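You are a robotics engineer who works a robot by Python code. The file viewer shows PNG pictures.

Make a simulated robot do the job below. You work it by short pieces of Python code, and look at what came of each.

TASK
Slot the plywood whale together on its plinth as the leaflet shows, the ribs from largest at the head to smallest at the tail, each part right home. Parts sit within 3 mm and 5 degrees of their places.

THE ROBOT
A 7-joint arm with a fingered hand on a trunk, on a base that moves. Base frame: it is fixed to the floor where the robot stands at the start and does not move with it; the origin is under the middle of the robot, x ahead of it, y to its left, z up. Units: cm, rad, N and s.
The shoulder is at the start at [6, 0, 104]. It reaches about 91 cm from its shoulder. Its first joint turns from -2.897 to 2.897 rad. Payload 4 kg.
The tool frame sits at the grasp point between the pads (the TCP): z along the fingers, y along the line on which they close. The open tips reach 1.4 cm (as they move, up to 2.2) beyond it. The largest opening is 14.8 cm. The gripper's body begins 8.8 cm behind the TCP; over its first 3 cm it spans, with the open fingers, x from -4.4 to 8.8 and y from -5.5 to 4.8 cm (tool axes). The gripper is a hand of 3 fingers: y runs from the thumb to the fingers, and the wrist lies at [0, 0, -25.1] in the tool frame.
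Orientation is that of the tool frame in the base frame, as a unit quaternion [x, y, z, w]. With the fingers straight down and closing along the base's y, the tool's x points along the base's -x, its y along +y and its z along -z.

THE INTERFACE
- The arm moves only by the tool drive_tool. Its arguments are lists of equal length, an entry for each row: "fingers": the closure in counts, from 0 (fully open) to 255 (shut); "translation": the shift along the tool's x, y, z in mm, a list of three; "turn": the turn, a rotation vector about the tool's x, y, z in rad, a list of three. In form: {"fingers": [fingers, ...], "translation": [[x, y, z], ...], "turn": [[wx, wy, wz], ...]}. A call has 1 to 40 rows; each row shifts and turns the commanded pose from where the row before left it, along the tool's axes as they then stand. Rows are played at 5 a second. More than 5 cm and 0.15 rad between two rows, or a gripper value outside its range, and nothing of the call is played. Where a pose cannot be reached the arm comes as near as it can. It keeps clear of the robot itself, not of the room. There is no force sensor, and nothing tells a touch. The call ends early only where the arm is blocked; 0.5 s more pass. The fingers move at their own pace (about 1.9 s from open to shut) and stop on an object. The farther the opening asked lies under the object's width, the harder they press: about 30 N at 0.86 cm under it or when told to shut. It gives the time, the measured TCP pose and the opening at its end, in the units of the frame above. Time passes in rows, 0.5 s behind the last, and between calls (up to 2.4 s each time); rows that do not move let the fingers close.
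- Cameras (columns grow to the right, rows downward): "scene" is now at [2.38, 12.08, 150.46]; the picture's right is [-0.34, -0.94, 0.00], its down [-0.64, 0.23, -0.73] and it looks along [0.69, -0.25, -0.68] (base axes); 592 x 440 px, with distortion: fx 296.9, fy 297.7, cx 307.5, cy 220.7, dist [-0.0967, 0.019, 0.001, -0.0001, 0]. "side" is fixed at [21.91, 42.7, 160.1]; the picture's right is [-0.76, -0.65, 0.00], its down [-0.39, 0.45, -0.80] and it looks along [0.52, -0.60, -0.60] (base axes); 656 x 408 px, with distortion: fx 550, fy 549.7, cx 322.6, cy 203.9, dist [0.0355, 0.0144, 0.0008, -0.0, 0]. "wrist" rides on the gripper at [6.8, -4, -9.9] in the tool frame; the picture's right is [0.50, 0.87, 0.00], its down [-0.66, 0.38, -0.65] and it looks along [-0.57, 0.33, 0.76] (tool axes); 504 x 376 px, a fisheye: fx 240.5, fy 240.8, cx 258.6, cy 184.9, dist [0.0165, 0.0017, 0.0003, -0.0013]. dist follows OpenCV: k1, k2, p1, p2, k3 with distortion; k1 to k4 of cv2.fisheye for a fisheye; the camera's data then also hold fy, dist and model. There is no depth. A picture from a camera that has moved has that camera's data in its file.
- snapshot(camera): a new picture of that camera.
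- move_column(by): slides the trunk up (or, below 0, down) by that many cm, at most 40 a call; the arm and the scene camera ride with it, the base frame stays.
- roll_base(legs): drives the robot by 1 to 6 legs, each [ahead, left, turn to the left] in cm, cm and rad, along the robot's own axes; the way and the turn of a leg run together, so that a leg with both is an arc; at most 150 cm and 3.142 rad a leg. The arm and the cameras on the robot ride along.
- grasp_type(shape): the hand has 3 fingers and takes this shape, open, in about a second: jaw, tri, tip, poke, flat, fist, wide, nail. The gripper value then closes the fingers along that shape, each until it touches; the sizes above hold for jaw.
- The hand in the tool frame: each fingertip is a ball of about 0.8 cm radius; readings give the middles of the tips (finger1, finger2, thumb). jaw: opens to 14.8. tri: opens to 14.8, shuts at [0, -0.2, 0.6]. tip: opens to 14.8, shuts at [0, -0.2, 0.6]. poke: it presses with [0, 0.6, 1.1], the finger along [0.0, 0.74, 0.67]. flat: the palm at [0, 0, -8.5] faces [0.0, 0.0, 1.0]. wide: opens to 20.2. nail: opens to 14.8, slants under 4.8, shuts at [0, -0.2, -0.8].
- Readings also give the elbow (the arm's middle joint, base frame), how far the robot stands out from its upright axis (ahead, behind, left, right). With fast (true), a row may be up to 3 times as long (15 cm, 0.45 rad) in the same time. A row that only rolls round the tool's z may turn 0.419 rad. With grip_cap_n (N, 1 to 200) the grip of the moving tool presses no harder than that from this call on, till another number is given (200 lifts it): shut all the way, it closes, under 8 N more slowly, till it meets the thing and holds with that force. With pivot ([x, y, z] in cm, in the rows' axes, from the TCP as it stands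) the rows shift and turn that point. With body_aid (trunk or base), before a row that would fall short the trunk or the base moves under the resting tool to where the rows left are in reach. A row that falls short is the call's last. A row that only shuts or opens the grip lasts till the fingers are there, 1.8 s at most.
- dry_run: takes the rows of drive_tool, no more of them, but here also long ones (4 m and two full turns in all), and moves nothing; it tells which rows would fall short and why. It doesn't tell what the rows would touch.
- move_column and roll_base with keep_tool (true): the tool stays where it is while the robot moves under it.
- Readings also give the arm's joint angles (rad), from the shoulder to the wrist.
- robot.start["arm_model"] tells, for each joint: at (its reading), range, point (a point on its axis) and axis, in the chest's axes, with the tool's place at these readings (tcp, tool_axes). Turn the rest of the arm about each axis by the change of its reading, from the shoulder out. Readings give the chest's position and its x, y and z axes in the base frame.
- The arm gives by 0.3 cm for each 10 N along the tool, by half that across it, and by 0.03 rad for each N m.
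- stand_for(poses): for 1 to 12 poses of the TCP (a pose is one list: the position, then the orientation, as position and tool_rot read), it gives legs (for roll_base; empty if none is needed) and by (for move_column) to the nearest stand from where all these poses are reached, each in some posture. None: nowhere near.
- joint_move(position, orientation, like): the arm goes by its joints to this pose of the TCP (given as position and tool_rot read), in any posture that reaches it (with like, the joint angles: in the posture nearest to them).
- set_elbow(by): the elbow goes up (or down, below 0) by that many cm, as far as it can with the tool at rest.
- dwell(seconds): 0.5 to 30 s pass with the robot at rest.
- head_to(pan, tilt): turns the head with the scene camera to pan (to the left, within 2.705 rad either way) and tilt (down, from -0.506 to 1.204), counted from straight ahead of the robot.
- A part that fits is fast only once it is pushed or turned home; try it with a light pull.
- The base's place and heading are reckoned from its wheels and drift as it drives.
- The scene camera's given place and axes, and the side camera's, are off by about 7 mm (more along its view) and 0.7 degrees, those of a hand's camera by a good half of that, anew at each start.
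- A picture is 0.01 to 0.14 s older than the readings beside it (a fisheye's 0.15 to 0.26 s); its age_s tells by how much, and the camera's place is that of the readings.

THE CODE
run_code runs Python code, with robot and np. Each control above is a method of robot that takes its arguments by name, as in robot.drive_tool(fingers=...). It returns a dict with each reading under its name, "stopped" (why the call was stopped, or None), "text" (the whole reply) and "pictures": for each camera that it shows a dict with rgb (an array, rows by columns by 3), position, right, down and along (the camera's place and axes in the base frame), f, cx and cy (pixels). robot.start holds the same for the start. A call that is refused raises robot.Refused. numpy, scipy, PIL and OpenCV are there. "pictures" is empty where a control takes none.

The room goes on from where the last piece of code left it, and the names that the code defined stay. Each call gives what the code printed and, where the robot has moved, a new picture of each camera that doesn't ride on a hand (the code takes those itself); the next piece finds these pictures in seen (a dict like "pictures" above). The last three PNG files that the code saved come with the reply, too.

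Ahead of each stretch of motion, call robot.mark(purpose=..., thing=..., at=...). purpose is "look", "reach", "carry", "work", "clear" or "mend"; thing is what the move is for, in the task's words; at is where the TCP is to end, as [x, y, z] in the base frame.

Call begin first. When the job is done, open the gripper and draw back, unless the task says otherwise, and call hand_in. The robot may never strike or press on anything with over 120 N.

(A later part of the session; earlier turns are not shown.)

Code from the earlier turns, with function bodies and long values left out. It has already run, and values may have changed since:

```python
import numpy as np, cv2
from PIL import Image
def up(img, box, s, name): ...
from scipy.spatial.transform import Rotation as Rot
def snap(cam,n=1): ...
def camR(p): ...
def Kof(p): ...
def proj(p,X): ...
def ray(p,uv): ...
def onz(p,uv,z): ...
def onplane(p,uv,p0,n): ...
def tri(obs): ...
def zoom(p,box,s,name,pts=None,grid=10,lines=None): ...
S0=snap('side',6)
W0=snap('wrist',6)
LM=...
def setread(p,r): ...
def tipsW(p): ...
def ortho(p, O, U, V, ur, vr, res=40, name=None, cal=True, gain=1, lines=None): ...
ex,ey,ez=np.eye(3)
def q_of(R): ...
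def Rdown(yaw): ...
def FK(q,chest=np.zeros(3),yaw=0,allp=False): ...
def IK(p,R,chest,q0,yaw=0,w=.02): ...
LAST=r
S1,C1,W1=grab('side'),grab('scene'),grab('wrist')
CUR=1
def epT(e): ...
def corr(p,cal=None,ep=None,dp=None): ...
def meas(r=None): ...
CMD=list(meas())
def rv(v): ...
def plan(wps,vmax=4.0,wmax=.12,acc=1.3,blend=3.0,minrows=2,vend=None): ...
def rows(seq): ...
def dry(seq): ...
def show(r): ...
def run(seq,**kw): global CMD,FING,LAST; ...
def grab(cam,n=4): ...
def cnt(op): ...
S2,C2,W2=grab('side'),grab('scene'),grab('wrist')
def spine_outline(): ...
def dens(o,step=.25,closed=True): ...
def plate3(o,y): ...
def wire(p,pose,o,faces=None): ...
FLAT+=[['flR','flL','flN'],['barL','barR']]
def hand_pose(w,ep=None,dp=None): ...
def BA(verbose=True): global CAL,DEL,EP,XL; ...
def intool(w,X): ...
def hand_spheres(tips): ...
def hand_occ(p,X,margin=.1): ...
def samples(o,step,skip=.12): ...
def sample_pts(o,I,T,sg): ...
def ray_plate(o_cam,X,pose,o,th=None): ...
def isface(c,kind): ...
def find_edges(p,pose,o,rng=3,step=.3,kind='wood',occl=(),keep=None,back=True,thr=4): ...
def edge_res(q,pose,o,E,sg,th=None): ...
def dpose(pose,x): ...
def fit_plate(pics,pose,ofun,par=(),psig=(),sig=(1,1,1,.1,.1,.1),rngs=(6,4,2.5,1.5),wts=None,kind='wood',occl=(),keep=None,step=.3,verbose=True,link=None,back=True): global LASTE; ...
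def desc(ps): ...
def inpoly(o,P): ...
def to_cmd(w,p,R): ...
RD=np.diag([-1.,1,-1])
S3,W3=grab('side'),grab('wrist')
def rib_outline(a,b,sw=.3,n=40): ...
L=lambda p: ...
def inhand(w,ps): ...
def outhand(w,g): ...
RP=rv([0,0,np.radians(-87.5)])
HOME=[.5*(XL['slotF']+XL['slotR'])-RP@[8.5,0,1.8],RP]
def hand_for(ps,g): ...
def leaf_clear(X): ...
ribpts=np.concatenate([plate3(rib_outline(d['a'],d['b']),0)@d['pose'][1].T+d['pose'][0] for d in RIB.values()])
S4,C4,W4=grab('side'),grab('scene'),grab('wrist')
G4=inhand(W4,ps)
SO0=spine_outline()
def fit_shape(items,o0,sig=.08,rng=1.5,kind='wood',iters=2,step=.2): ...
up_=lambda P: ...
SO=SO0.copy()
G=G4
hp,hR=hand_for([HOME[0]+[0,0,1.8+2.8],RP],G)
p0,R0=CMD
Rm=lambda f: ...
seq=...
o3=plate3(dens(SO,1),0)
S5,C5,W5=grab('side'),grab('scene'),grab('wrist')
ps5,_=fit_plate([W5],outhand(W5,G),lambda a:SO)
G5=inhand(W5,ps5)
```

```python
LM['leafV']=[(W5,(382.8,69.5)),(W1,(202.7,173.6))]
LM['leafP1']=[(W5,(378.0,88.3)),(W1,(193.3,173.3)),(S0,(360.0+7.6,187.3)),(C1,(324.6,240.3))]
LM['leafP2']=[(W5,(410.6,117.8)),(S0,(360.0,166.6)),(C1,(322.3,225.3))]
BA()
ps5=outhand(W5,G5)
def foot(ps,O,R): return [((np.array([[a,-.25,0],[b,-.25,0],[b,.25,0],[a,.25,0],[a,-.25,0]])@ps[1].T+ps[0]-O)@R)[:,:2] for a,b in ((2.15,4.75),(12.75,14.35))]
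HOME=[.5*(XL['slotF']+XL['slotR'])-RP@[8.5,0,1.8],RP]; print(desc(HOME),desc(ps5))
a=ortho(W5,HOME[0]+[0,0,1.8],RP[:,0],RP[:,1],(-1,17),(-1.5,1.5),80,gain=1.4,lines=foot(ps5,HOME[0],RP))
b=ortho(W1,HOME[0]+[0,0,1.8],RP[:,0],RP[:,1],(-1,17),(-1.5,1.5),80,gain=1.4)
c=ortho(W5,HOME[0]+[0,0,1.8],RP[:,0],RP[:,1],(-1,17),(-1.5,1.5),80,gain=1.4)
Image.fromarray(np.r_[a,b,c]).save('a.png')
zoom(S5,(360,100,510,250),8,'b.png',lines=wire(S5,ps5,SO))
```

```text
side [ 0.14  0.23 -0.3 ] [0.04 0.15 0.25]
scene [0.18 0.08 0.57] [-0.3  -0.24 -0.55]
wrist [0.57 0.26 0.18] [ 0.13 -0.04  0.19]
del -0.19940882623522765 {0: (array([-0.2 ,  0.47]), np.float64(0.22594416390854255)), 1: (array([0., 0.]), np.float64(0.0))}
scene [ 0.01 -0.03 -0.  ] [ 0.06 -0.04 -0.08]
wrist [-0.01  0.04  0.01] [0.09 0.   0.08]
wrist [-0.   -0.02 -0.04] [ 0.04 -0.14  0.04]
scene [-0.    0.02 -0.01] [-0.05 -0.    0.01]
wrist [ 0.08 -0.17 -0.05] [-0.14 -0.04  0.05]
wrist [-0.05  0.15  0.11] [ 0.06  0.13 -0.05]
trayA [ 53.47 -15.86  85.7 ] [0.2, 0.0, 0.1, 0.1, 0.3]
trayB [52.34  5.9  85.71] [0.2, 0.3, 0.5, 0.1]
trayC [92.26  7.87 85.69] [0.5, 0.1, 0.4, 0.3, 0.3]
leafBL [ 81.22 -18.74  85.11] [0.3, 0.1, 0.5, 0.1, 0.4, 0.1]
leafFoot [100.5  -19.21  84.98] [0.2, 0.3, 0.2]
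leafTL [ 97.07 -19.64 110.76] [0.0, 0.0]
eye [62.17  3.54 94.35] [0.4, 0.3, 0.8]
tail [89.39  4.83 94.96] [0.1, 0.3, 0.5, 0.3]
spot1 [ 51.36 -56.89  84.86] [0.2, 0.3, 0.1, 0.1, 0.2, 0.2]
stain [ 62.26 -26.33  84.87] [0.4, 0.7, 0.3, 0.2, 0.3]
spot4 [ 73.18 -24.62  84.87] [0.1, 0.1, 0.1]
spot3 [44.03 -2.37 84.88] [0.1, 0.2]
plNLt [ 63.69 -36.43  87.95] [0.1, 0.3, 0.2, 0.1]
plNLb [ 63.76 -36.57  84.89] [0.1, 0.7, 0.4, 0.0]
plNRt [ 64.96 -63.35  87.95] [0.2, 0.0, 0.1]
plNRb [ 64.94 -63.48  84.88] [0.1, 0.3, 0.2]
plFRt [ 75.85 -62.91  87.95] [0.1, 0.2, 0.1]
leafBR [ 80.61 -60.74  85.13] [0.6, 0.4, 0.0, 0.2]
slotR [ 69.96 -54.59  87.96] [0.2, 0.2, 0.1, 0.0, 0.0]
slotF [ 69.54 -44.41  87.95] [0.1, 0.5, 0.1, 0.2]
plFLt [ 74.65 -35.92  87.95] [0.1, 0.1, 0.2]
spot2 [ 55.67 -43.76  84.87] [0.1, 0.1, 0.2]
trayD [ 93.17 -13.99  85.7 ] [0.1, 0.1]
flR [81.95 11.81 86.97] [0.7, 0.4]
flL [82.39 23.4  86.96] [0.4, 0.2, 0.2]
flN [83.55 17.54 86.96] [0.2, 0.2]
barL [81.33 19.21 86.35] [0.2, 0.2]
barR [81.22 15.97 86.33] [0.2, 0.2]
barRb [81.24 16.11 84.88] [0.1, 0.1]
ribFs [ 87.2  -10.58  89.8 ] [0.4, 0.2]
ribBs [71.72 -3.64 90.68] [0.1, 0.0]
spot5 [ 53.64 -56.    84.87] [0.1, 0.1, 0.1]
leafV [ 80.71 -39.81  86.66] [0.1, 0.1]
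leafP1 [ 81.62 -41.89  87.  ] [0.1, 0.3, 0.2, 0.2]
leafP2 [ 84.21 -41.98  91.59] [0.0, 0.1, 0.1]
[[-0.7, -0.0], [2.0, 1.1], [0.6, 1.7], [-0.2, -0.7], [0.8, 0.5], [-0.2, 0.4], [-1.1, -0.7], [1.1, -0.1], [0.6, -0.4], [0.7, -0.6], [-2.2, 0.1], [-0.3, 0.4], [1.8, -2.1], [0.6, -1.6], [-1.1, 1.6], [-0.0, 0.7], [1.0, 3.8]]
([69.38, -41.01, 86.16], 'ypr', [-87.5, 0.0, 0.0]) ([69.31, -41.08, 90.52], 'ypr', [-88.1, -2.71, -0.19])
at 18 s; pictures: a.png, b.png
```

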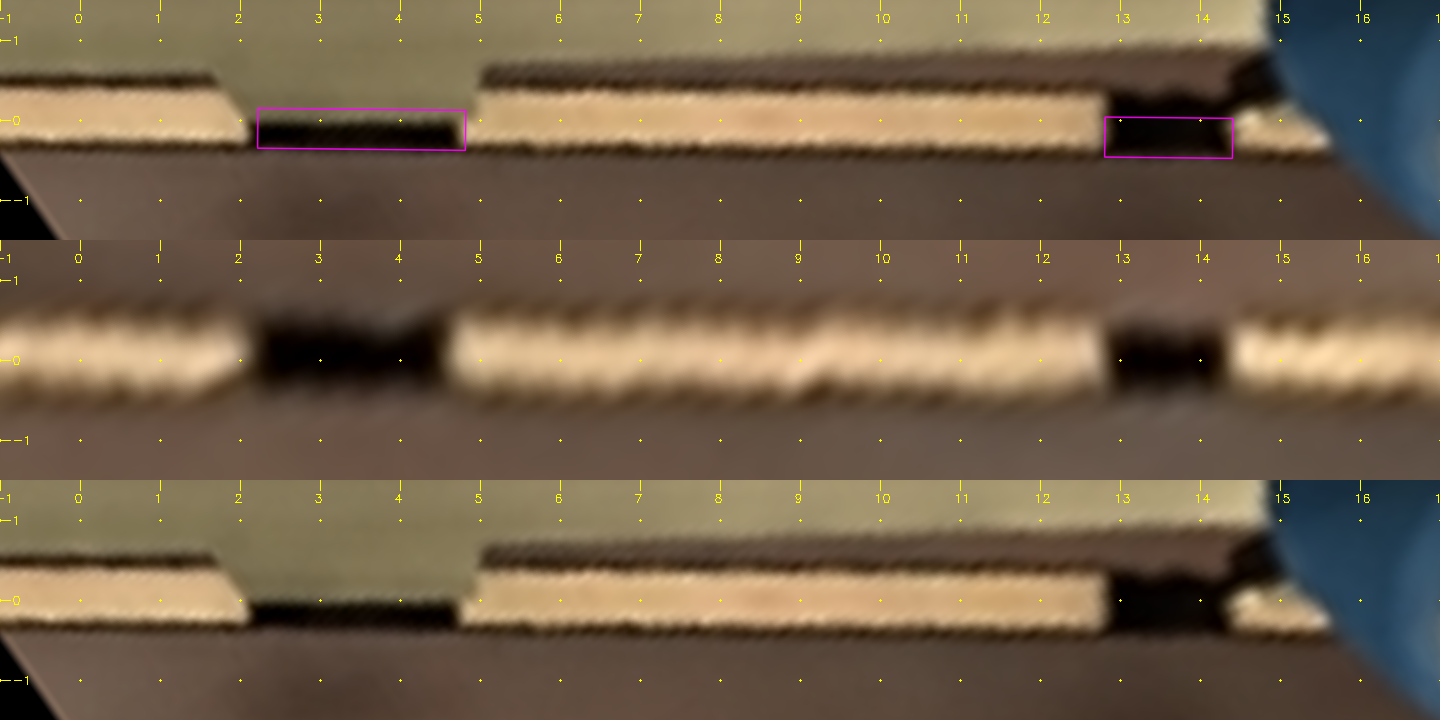

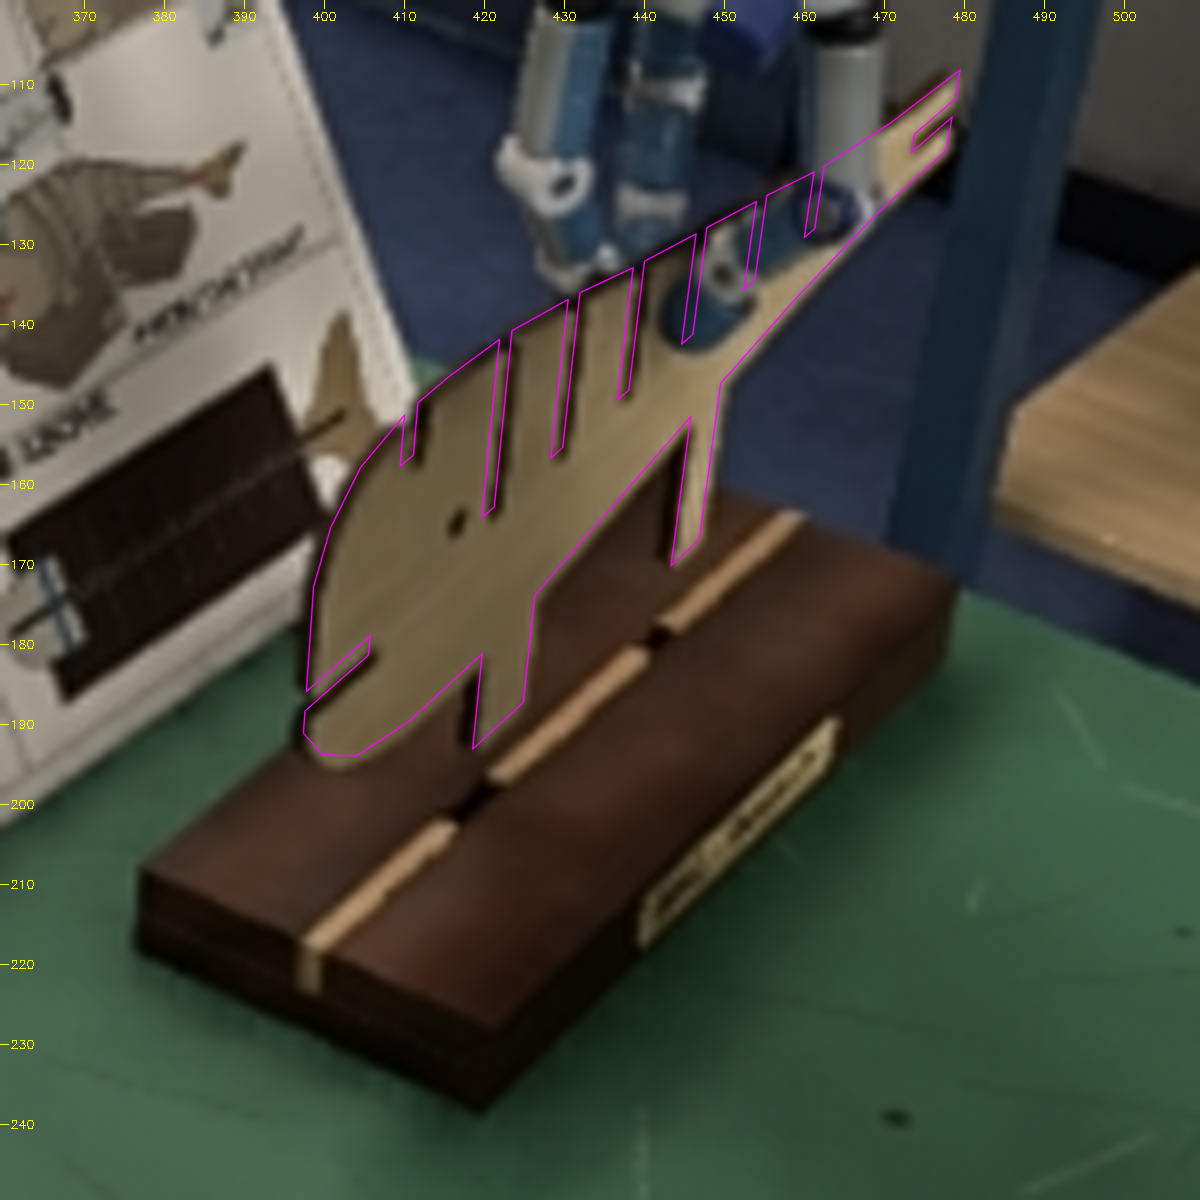

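```python
RP=rv([0,0,np.radians(-87.7)]); HOME=[HOME[0]+HOME[1]@[8.5,.02,0]-RP@[8.5,0,0],RP]
def about(ps,c,w): c=np.array(c,float); R=ps[1]@rv(w); return [ps[0]+ps[1]@c-R@c,R]
tg=about([HOME[0]+[0,0,1.8+.65],RP],[10,0,10.2],[0,np.radians(.6),0])
p,R=to_cmd(W5,*hand_for(tg,G5)); print(p-CMD[0])
run(plan([(p,R,255)],vmax=.9,wmax=.03,acc=.5))
S6,W6=grab('side'),grab('wrist'); W6['dp']=W5['dp'].copy()
ps6,_=fit_plate([W6],outhand(W6,G5),lambda a:SO); print(desc(ps6)); G6=inhand(W6,ps6); print(G6[0],np.degrees(Rot.from_matrix(G6[1]@RD.T).as_rotvec()))
a=ortho(W6,HOME[0]+[0,0,1.8],RP[:,0],RP[:,1],(-1,17),(-1.5,1.5),80,gain=1.4,lines=foot(ps6,HOME[0],RP))
c=ortho(W6,HOME[0]+[0,0,1.8],RP[:,0],RP[:,1],(-1,17),(-1.5,1.5),80,gain=1.4)
Image.fromarray(np.r_[a,c]).save('a.png')
zoom(S6,(385,130,485,230),11,'b.png',lines=wire(S6,ps6,SO))
zoom(W6,(195,0,325,155),9,'c.png')
```

```text
[ 0.17 -0.44 -2.38]
t 19.6 pos [ 70.08 -51.43  99.12] err [-0.   -0.12 -0.05] rot err [-0.01 -0.08 -0.16] open 0.72 stopped None
 tips [[0.38, 0.45, 0.5], [-0.51, 0.45, 0.42], [0.03, -1.2, 0.48]] q [0.087, 0.948, -0.874, 1.255, 0.792, 1.335, -1.04] chest [15.21, -24.78, 113.83]
d [-0.15 -0.19  0.05] [-0.2  -0.08 -0.05] sd [0.01 0.01 0.02] [0.05 0.08 0.03] par [] [(417, 0.3)]
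([69.33, -40.94, 88.72], 'ypr', [-87.75, 0.52, 0.06])
[ 9.14 -0.25 11.56] [ 0.98 -5.76  1.27]
at 20 s; pictures: scene, side, a.png, b.png, c.png
```

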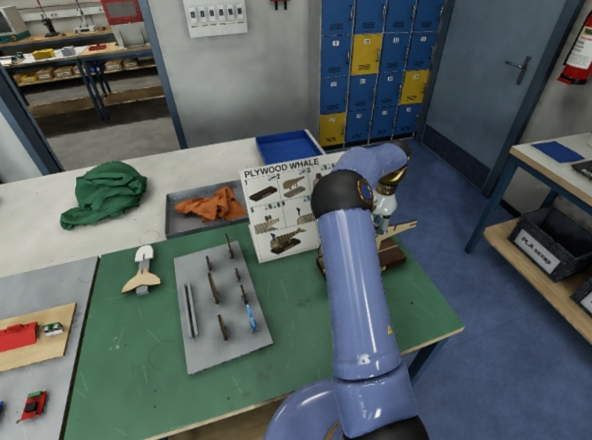

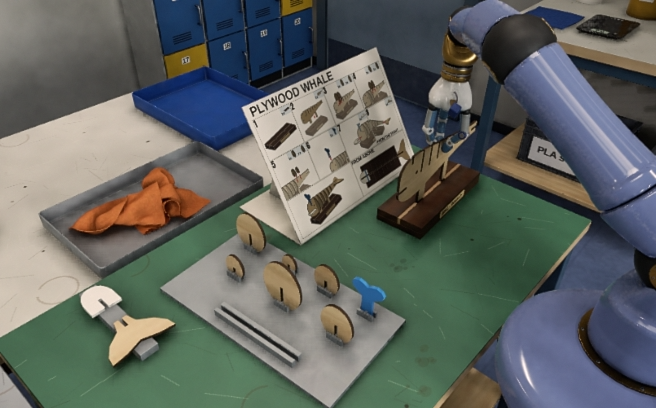

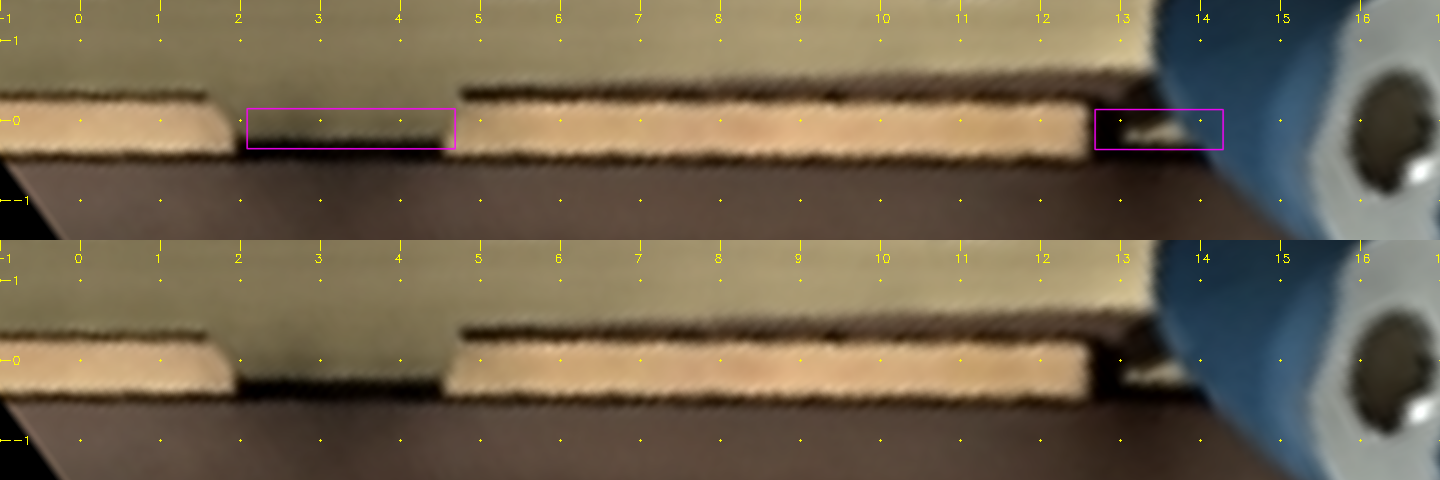

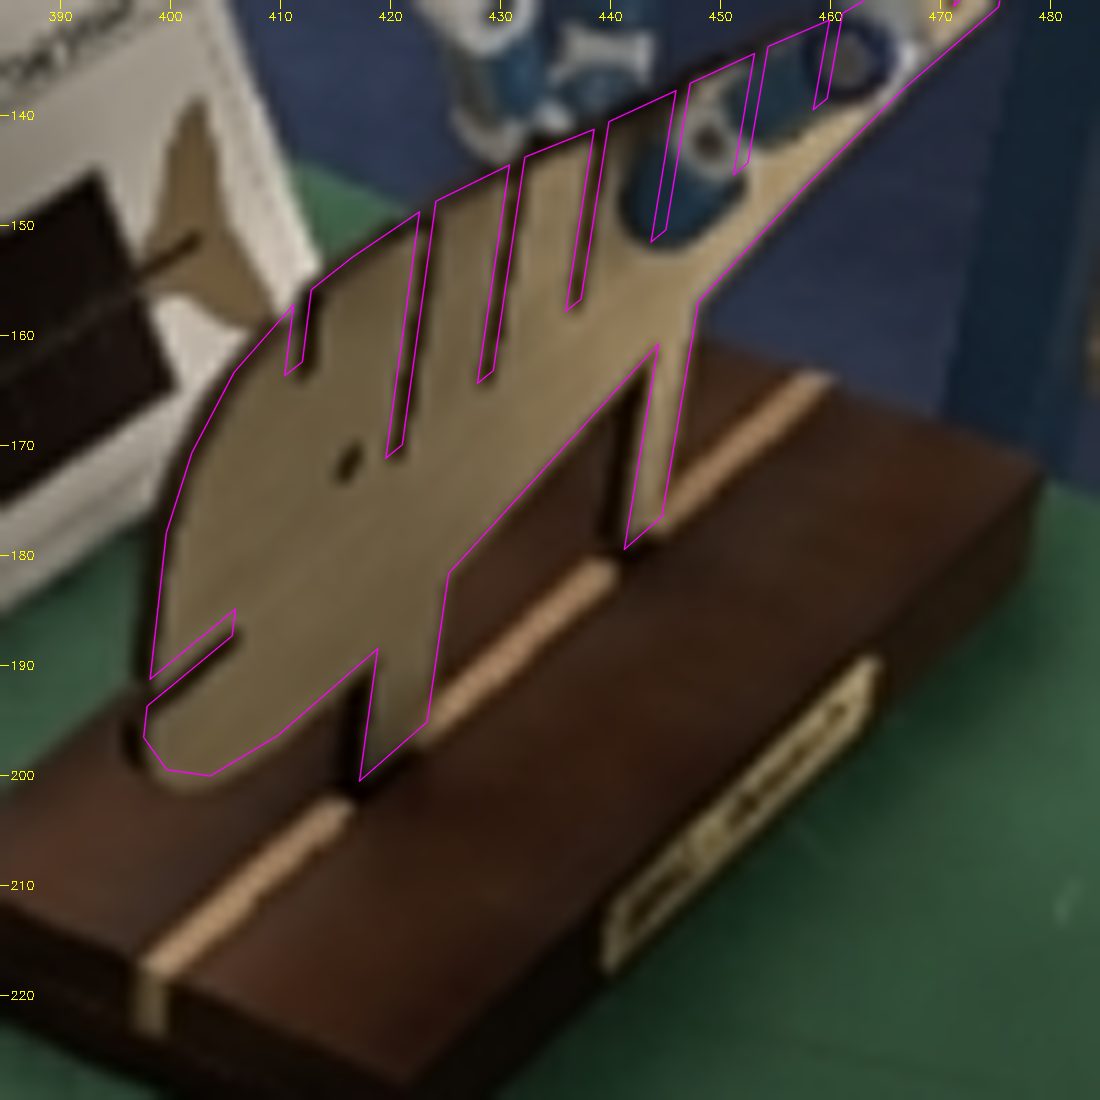

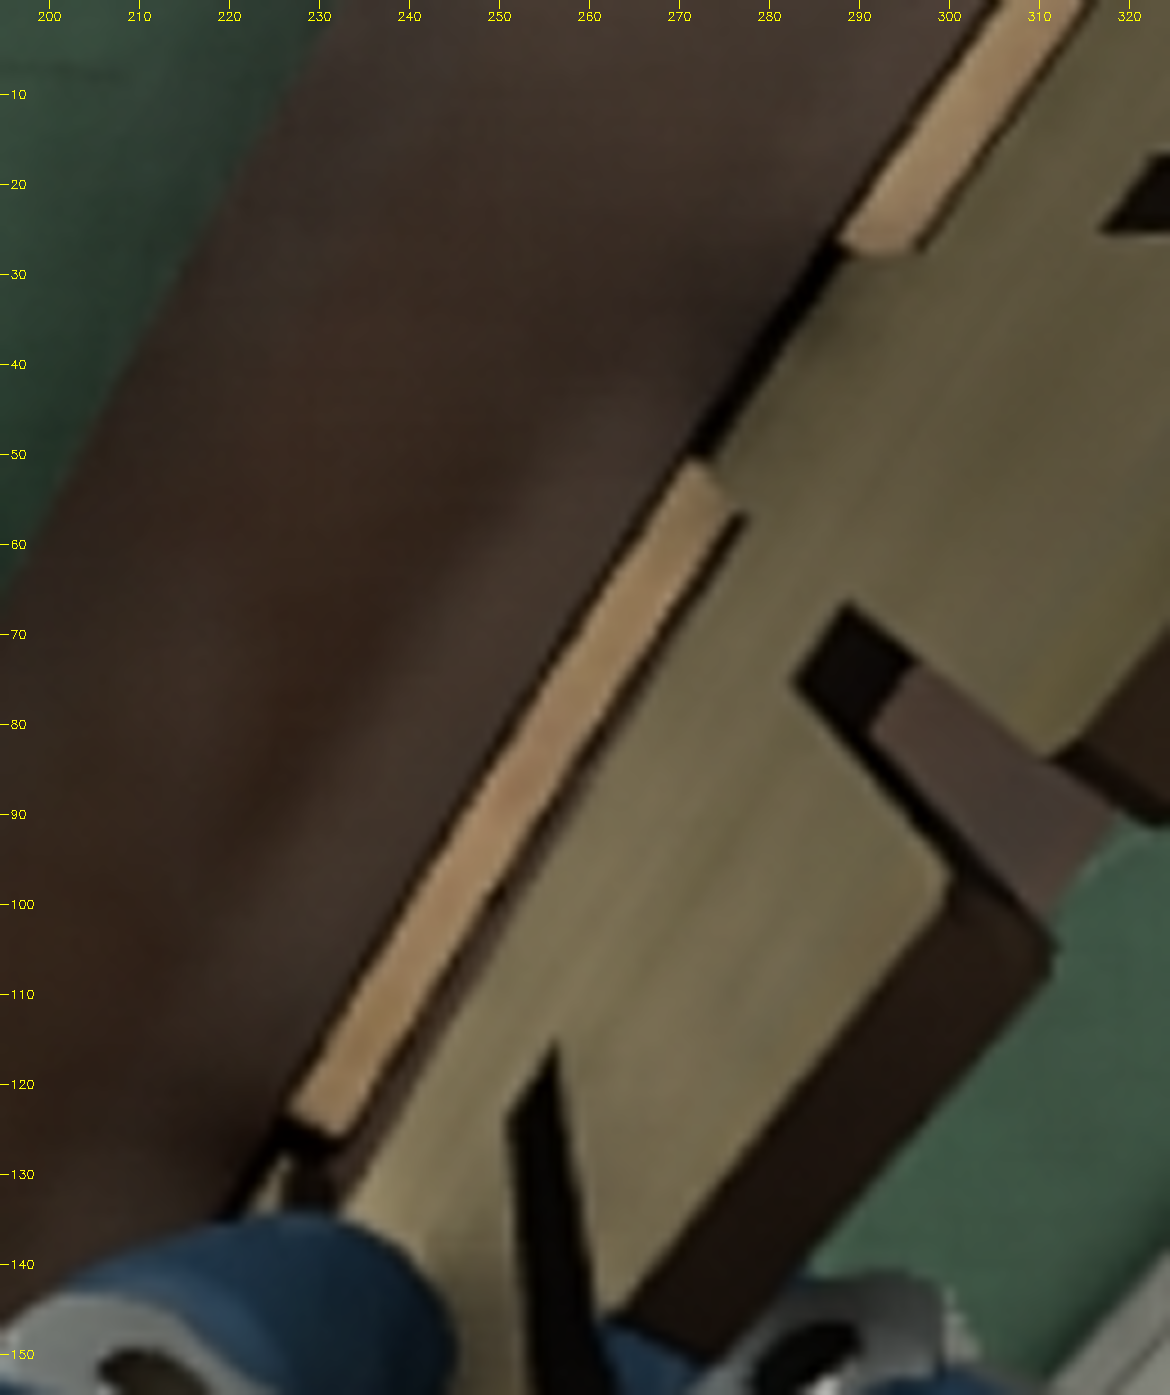

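```python
for w in (W0,W1,W2,W3,W4,W5,W6): print(w['Rt'].T@(w['position']-w['tcp']),np.degrees(Rot.from_matrix((camR(w)@w['Rt'])@(camR(W0)@W0['Rt']).T).as_rotvec()))
tg=about(ps6,[8.5,0,0],[0,np.radians(-.45),0]); tg[0]=tg[0]+RP@[-.12,.01,0]
a=to_cmd(W6,*hand_for([tg[0]-[0,0,.25],tg[1]],G6)); b=to_cmd(W6,*hand_for([tg[0]-[0,0,1.4],tg[1]],G6)); print(a[0]-CMD[0],b[0]-CMD[0])
run([(a[0],a[1],255)]+[(a[0]+(b[0]-a[0])*t,b[1],255) for t in (.25,.5,.75,1)])
S7,W7=grab('side'),grab('wrist'); W7['dp']=W5['dp'].copy()
ps7,_=fit_plate([W7],outhand(W7,G6),lambda a:SO,keep=lambda P:P[:,1]>1.2); print(desc(ps7)); G7=inhand(W7,ps7); print(G7[0],np.degrees(Rot.from_matrix(G7[1]@RD.T).as_rotvec()))
zoom(S7,(385,130,485,230),11,'b.png')
zoom(W7,(195,0,325,155),9,'c.png')
```

```text
[  6.74  -4.08 -10.03] [0. 0. 0.]
[ 6.84 -3.96 -9.99] [-0.15  0.01  0.09]
[  6.94  -4.08 -10.12] [ 0.   -0.02  0.05]
[ 6.97 -3.99 -9.85] [-0.13  0.09  0.01]
[ 6.85 -3.93 -9.97] [-0.09  0.03  0.08]
[ 6.77 -3.85 -9.98] [-0.09 -0.04  0.13]
[  6.9   -3.97 -10.01] [-0.2  -0.04  0.09]
[ 0.    0.2  -0.24] [ 0.    0.2  -1.39]
t 21.0 pos [ 70.03 -51.09  97.72] err [-0.06  0.01 -0.07] rot err [-0.04  0.08 -0.07] open 0.72 stopped None
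 tips [[0.38, 0.45, 0.5], [-0.51, 0.45, 0.42], [0.03, -1.2, 0.48]] q [0.077, 0.958, -0.866, 1.279, 0.794, 1.297, -1.045] chest [15.22, -24.78, 113.83]
d [0.26 0.1  0.01] [-0.07 -0.41 -0.13] sd [0.01 0.01 0.02] [0.06 0.08 0.03] par [] [(392, 0.28)]
([69.35, -40.95, 87.24], 'ypr', [-87.8, -0.38, -0.18])
[ 8.89 -0.15 11.53] [ 1.05 -6.18  1.4 ]
at 21 s; pictures: scene, side, b.png, c.png
```

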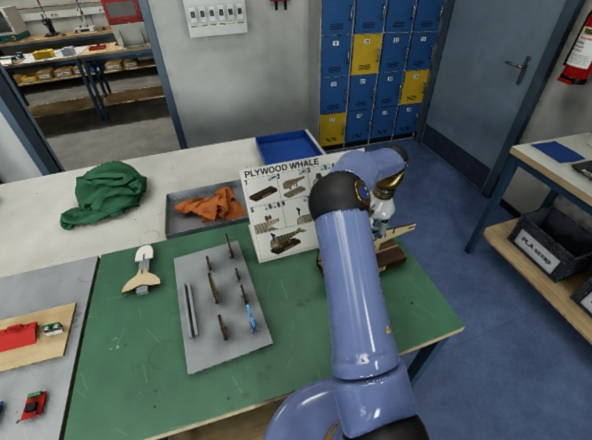

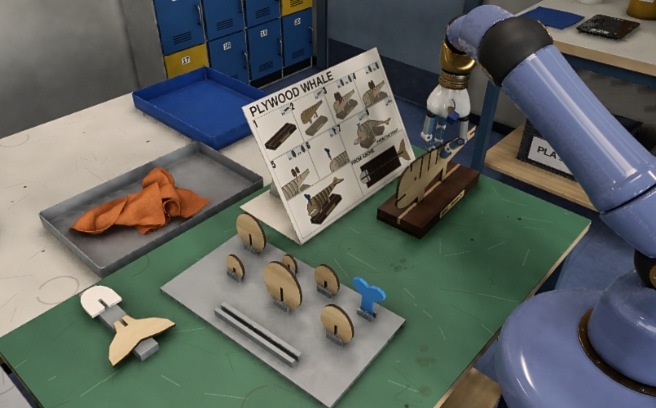

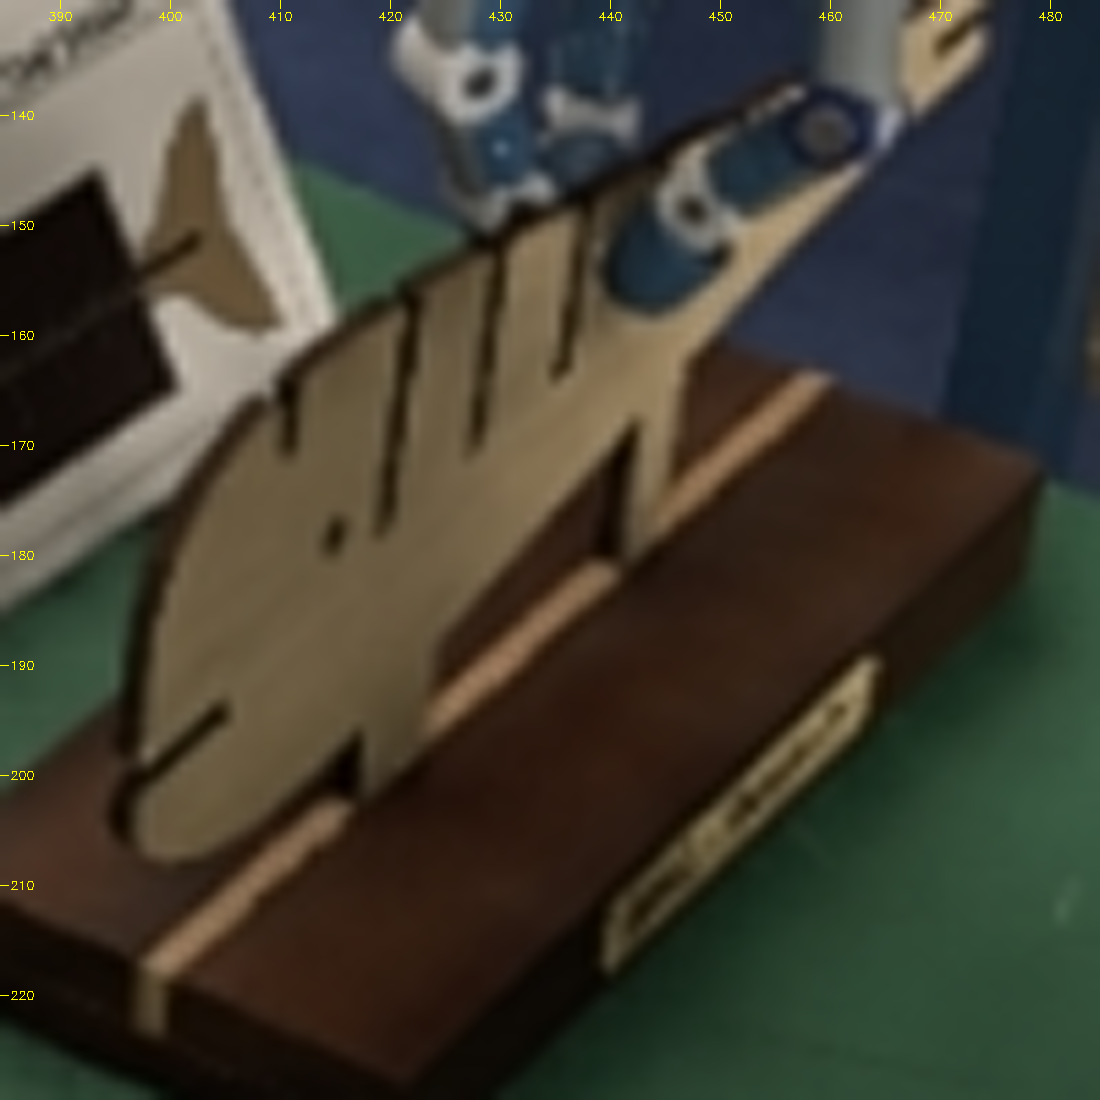

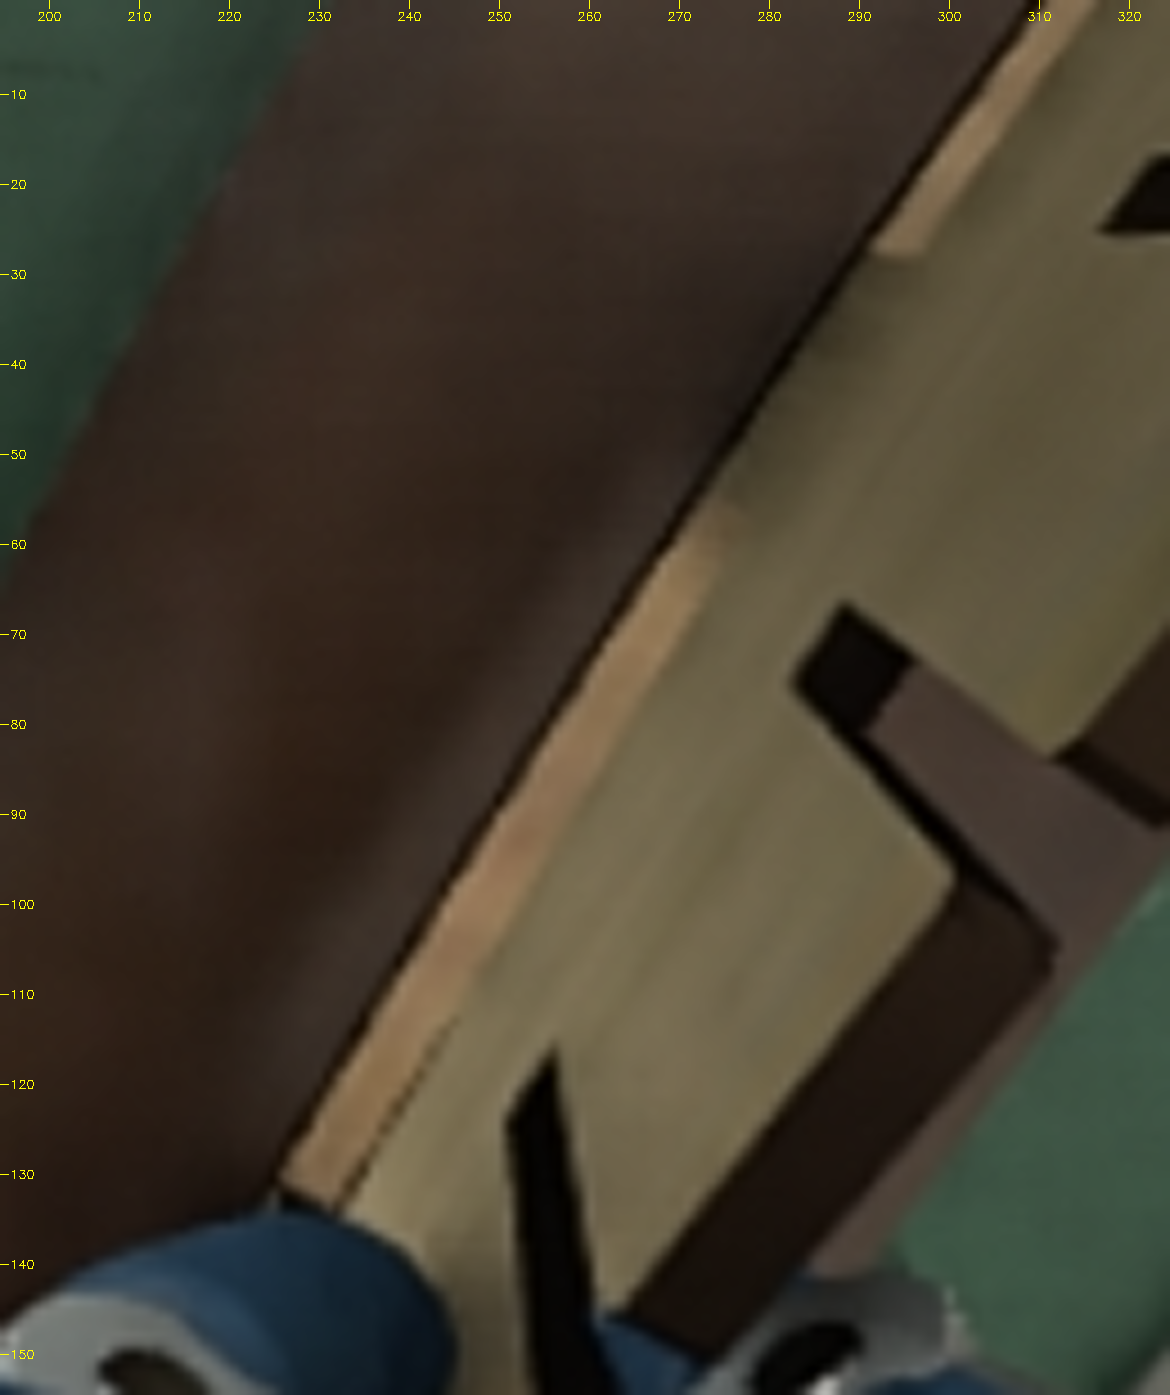

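```python
WS=(W0,W1,W2,W3,W4,W5,W6,W7)
MP=np.mean([w['Rt'].T@(w['position']-w['tcp']) for w in WS],0); MR=Rot.from_matrix([camR(w)@w['Rt'] for w in WS]).mean().as_matrix(); print(MP)
def grab(cam,n=4):
    p=snap(cam,n); p['name']=cam; setread(p,LAST); p['ep']=CUR; p['cmd']=(CMD[0].copy(),CMD[1].copy())
    if cam=='wrist':
        R=Rot.from_matrix([p['Rt'],camR(p).T@MR]).mean().as_matrix(); t=.5*(p['tcp']+p['position']-R@MP)
        p['tcp'],p['Rt']=t,R; p['position']=t+R@MP; p['right'],p['down'],p['along']=MR@R.T; p['dp']=DP.copy()
    return p
DP=W5['dp'].copy()*.6
robot.mark(purpose='work',thing='whale spine',at=(CMD[0]-[0,0,1.7]).tolist())
p0,R0=CMD
run([(p0-[0,0,d],R0,255) for d in (.35,.7,1.0,1.3,1.55,1.75)])
S8,W8=grab('side'),grab('wrist')
ps8,_=fit_plate([W8],outhand(W8,G7),lambda a:SO,keep=lambda P:P[:,1]>2.2); print(desc(ps8)); G8=inhand(W8,ps8); print(G8[0],np.degrees(Rot.from_matrix(G8[1]@RD.T).as_rotvec()), 'grip pt',G8[1].T@([0,0,.5]-G8[0]))
zoom(S8,(385,130,485,230),11,'b.png',lines=wire(S8,HOME,SO))
zoom(W8,(100,0,400,280),5,'c.png',lines=wire(W8,ps8,SO))
```

```text
[  6.85  -3.97 -10.  ]
t 22.5 pos [ 70.16 -51.19  97.06] err [ 0.07 -0.09  1.02] rot err [-0.2  -0.24 -0.17] open 0.8 stopped None
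 tips [[0.38, 0.45, 0.5], [-0.51, 0.45, 0.42], [0.06, -1.15, 0.43]] q [0.084, 0.969, -0.853, 1.283, 0.799, 1.278, -1.049] chest [14.91, -24.61, 113.91]
d [-0.22 -0.13  0.16] [-0.57  0.67 -0.13] sd [0.02 0.01 0.02] [0.06 0.09 0.03] par [] [(382, 0.27)]
([69.41, -40.88, 86.69], 'ypr', [-87.98, 0.11, -0.44])
[ 9.12 -0.27 11.39] [ 1.61 -5.5   1.56] grip pt [10.12  0.24  9.97]
at 23 s; pictures: scene, side, b.png, c.png
```

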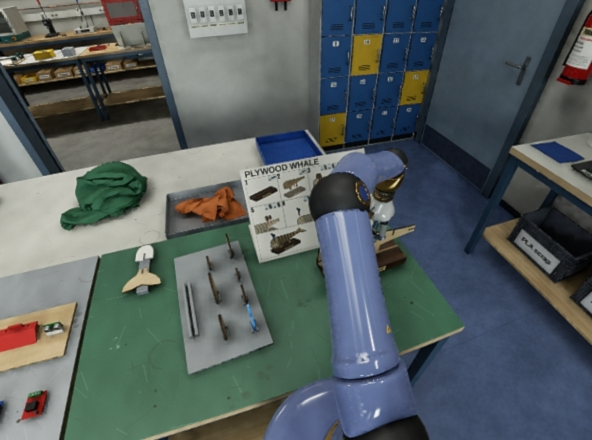

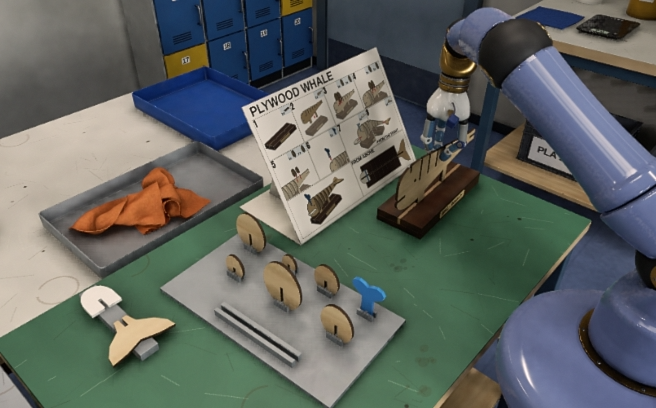

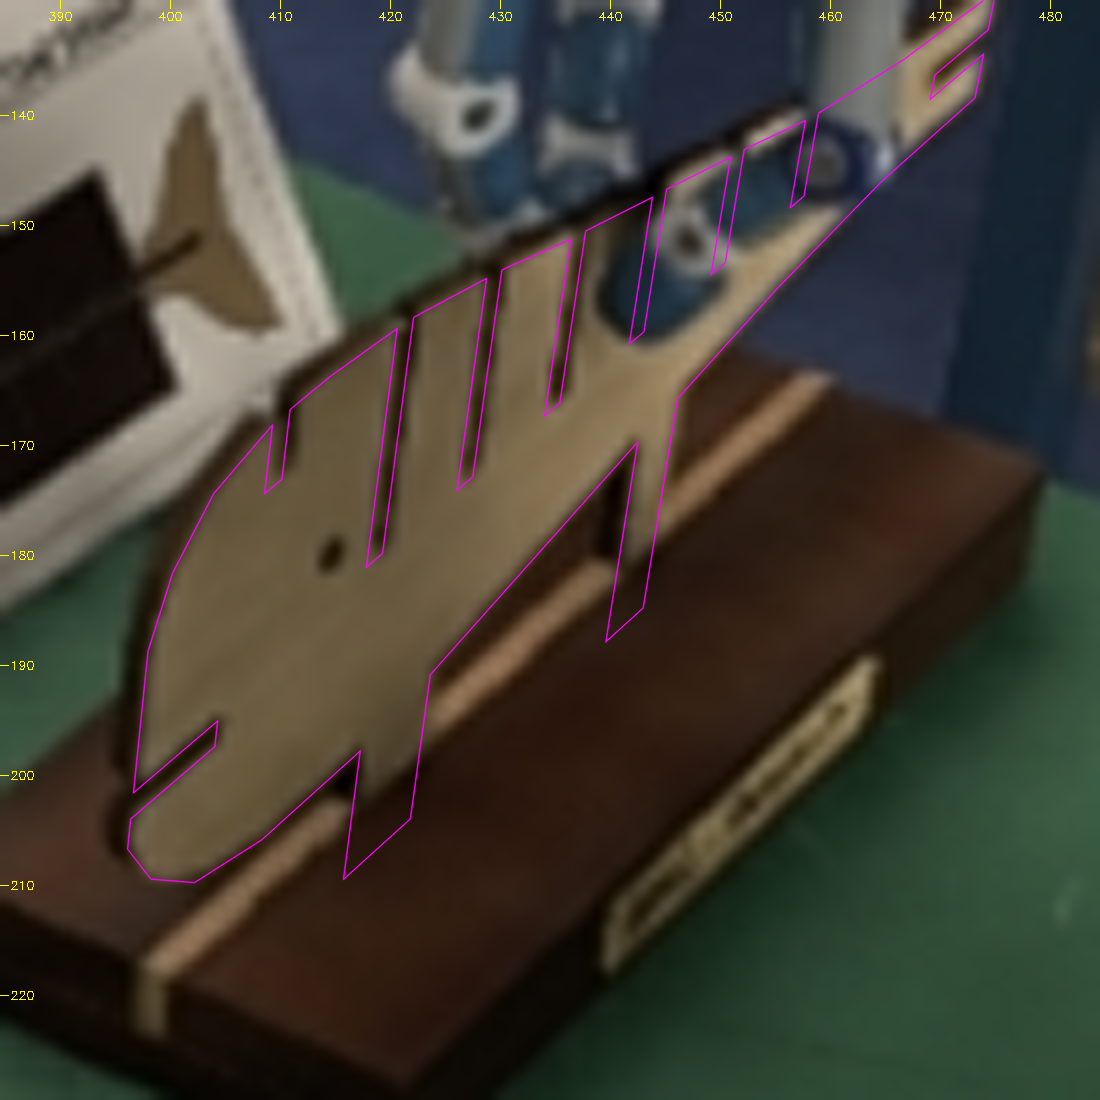

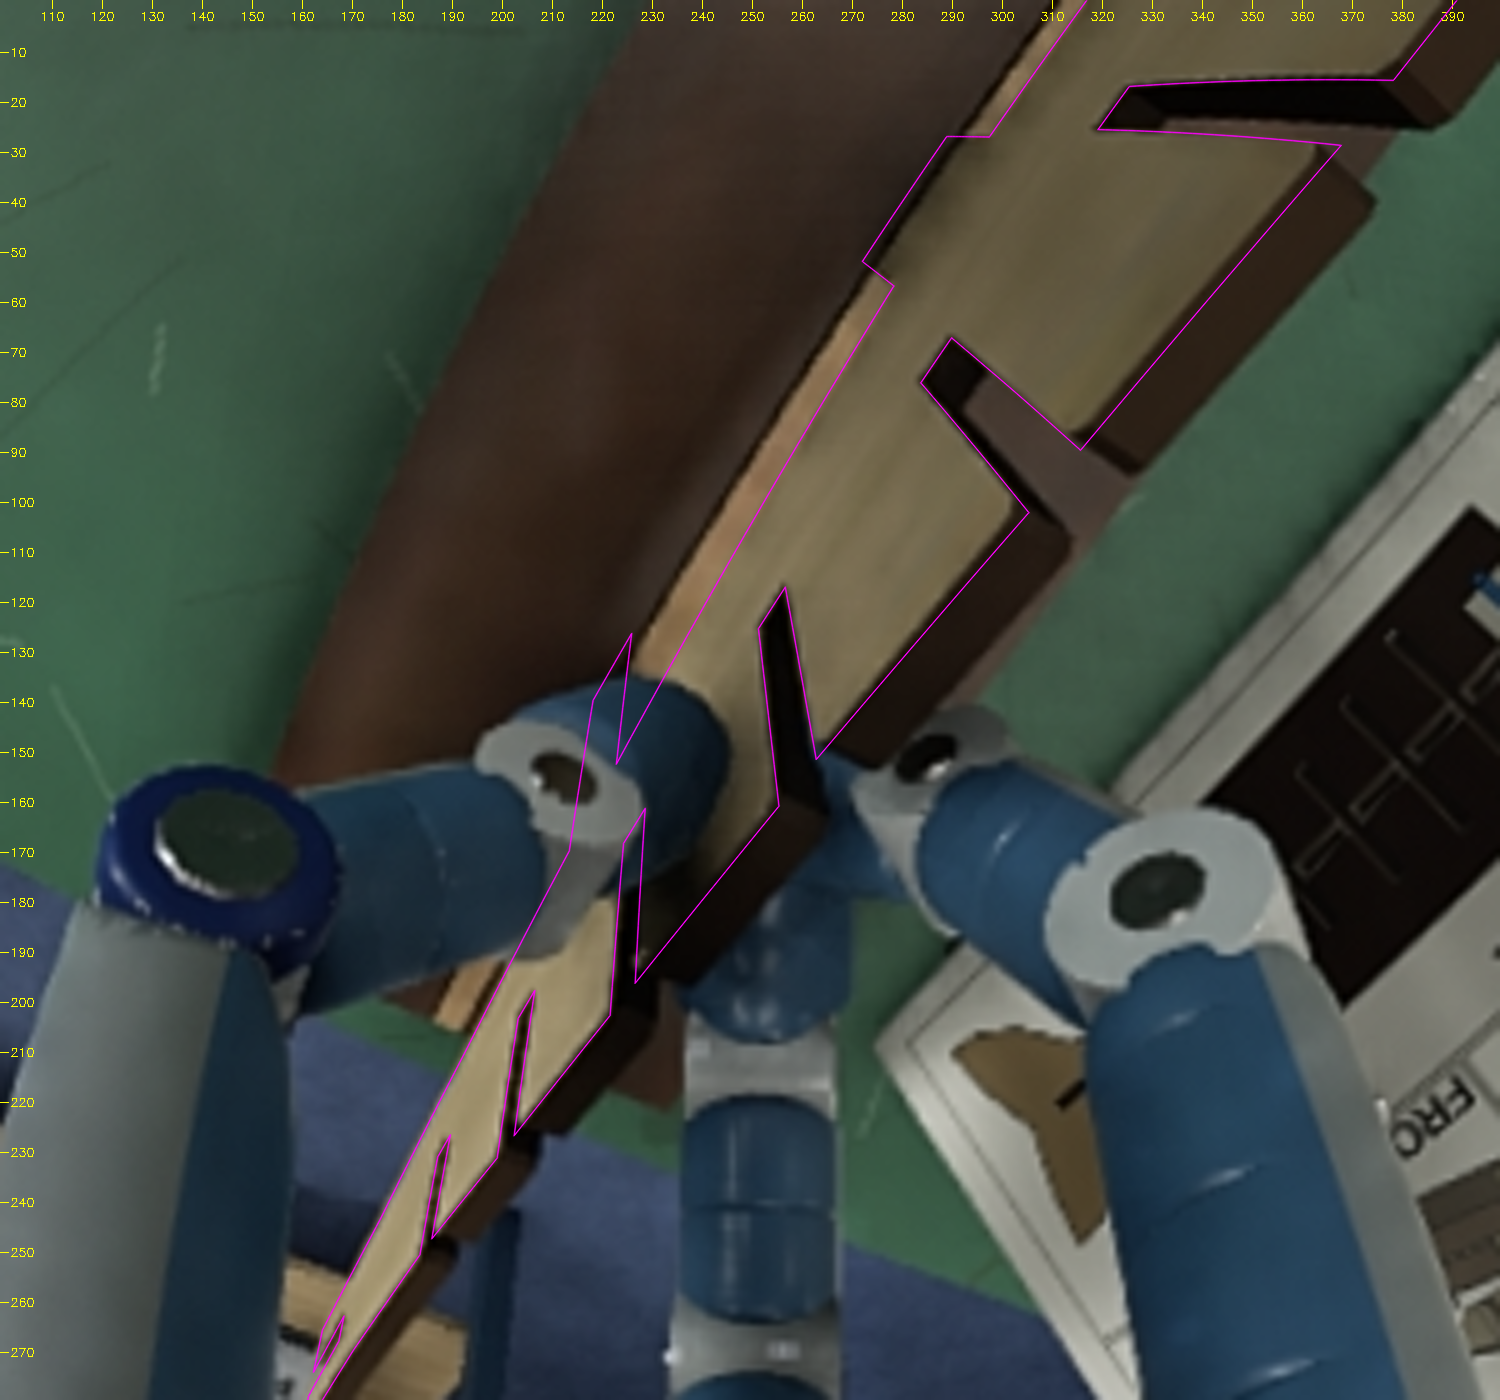

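```python
p0,R0=CMD
run([(p0+[0,0,d],R0,255) for d in (.5,1.0,1.3,1.45)])
S9,W9=grab('side'),grab('wrist')
ps9,_=fit_plate([W9],outhand(W9,G8),lambda a:SO,keep=lambda P:P[:,1]>2.2); print(desc(ps9)); G9=inhand(W9,ps9); print('grip pt',G9[1].T@([0,0,.5]-G9[0]))
def shift(a,b,box):
    x0,y0,x1,y1=box; A=cv2.cvtColor(a['rgbf'].astype(np.float32),cv2.COLOR_RGB2GRAY); B=cv2.cvtColor(b['rgbf'].astype(np.float32),cv2.COLOR_RGB2GRAY)
    M=np.array([[1,0,x0],[0,1,y0]],np.float32); cc,M=cv2.findTransformECC(A[y0:y1,x0:x1],B,M,cv2.MOTION_TRANSLATION,(3,100,1e-5),None,1); return np.round(M[:,2]-[x0,y0],2),round(cc,3)
print('7->8',shift(S7,S8,(400,174,420,198)),'8->9',shift(S8,S9,(400,174,420,198)),'plinth',shift(S0,S9,(372,200,430,242)))
```

```text
t 23.7 pos [ 69.99 -51.17  97.54] err [-0.1  -0.07  0.05] rot err [-0.05  0.08  0.01] open 0.79 stopped None
 tips [[0.38, 0.45, 0.5], [-0.51, 0.45, 0.42], [0.06, -1.15, 0.43]] q [0.082, 0.96, -0.853, 1.279, 0.789, 1.29, -1.04] chest [15.17, -24.62, 113.79]
d [ 0.21 -0.01 -0.29] [-0.09 -1.13  0.01] sd [0.02 0.01 0.02] [0.07 0.09 0.03] par [] [(382, 0.28)]
([69.25, -41.07, 86.87], 'ypr', [-87.9, -0.85, -0.8])
grip pt [10.11  0.24 10.07]
7->8 (array([-0.35,  1.46]), 0.948) 8->9 (array([-0.24, -0.62]), 0.963) plinth (array([0.06, 0.12]), 0.875)
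at 24 s; pictures: scene, side
```

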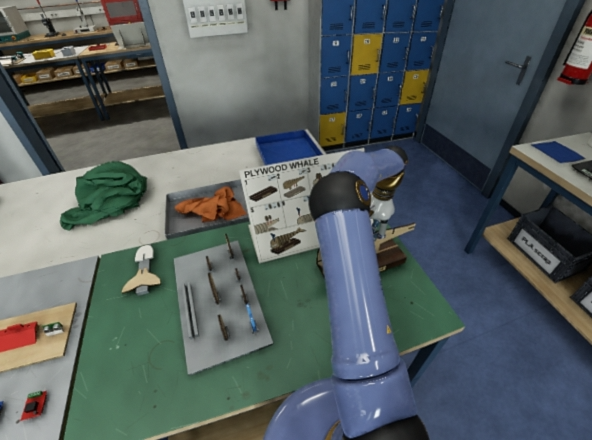

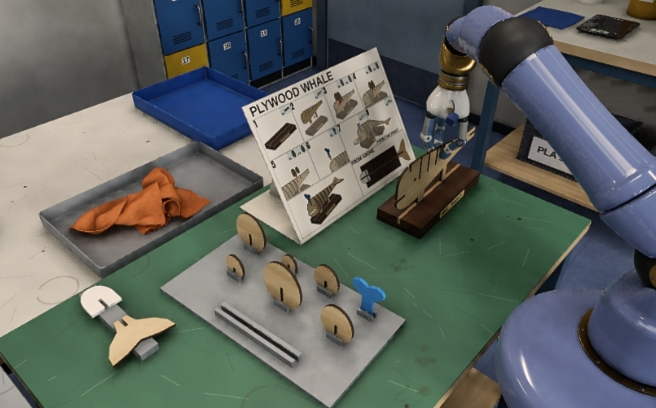

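```python
PLT=np.mean([XL[k][2] for k in ('slotF','slotR','plNLt','plFLt')]); print(PLT)
Oe=.5*(XL['plNLt']+XL['plFLt'])
a=ortho(S0,Oe,RP[:,1],ez,(-3,3),(-3.5,.5),100,gain=2.5)
def fitz(S,ps0):
    ps,_=fit_plate([S],ps0,lambda a:SO,sig=(.03,.02,1,.01,.03,.002),keep=lambda P:P[:,1]>2.2,rngs=(2.5,2,1.5),verbose=False); 
    return ps,[round((ps[0]+ps[1]@[u,0,0])[2]-PLT,2) for u in (3.45,13.55)]
for nm,S,z in (('6',S6,2.3),('7',S7,.9),('8',S8,.3),('9',S9,.6)):
    ps,zz=fitz(S,[HOME[0]+[0,0,z],RP]); print(nm,desc(ps),zz)
b=ortho(S8,HOME[0]*[1,1,0]+[0,0,PLT]-RP[:,1]*.25,RP[:,0],ez,(-1,17),(-2,6),70,gain=1.6)
c=ortho(S6,HOME[0]*[1,1,0]+[0,0,PLT]-RP[:,1]*.25,RP[:,0],ez,(-1,17),(-2,6),70,gain=1.6)
Image.fromarray(a).save('a.png'); Image.fromarray(np.r_[b,c]).save('b.png')
O=XL['leafBL']; U=XL['leafBR']-O; U/=np.linalg.norm(U); V=XL['leafTL']-O; V-=U*(V@U); V/=np.linalg.norm(V)
ortho(W5,O,U,V,(8,42),(-1,28),40,'c.png',gain=1.4);
```

```text
87.95384019951489
6 ([69.37, -41.01, 88.49], 'ypr', [-87.47, -0.02, 0.91]) [np.float64(0.53), np.float64(0.54)]
7 ([69.38, -41.01, 86.9], 'ypr', [-87.6, -0.86, 0.62]) [np.float64(-1.0), np.float64(-0.85)]
8 ([69.4, -41.01, 86.4], 'ypr', [-87.72, -0.19, 0.3]) [np.float64(-1.54), np.float64(-1.51)]
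9 ([69.37, -41.01, 86.66], 'ypr', [-87.68, -1.03, -0.01]) [np.float64(-1.23), np.float64(-1.05)]
at 24 s; pictures: a.png, b.png, c.png
```

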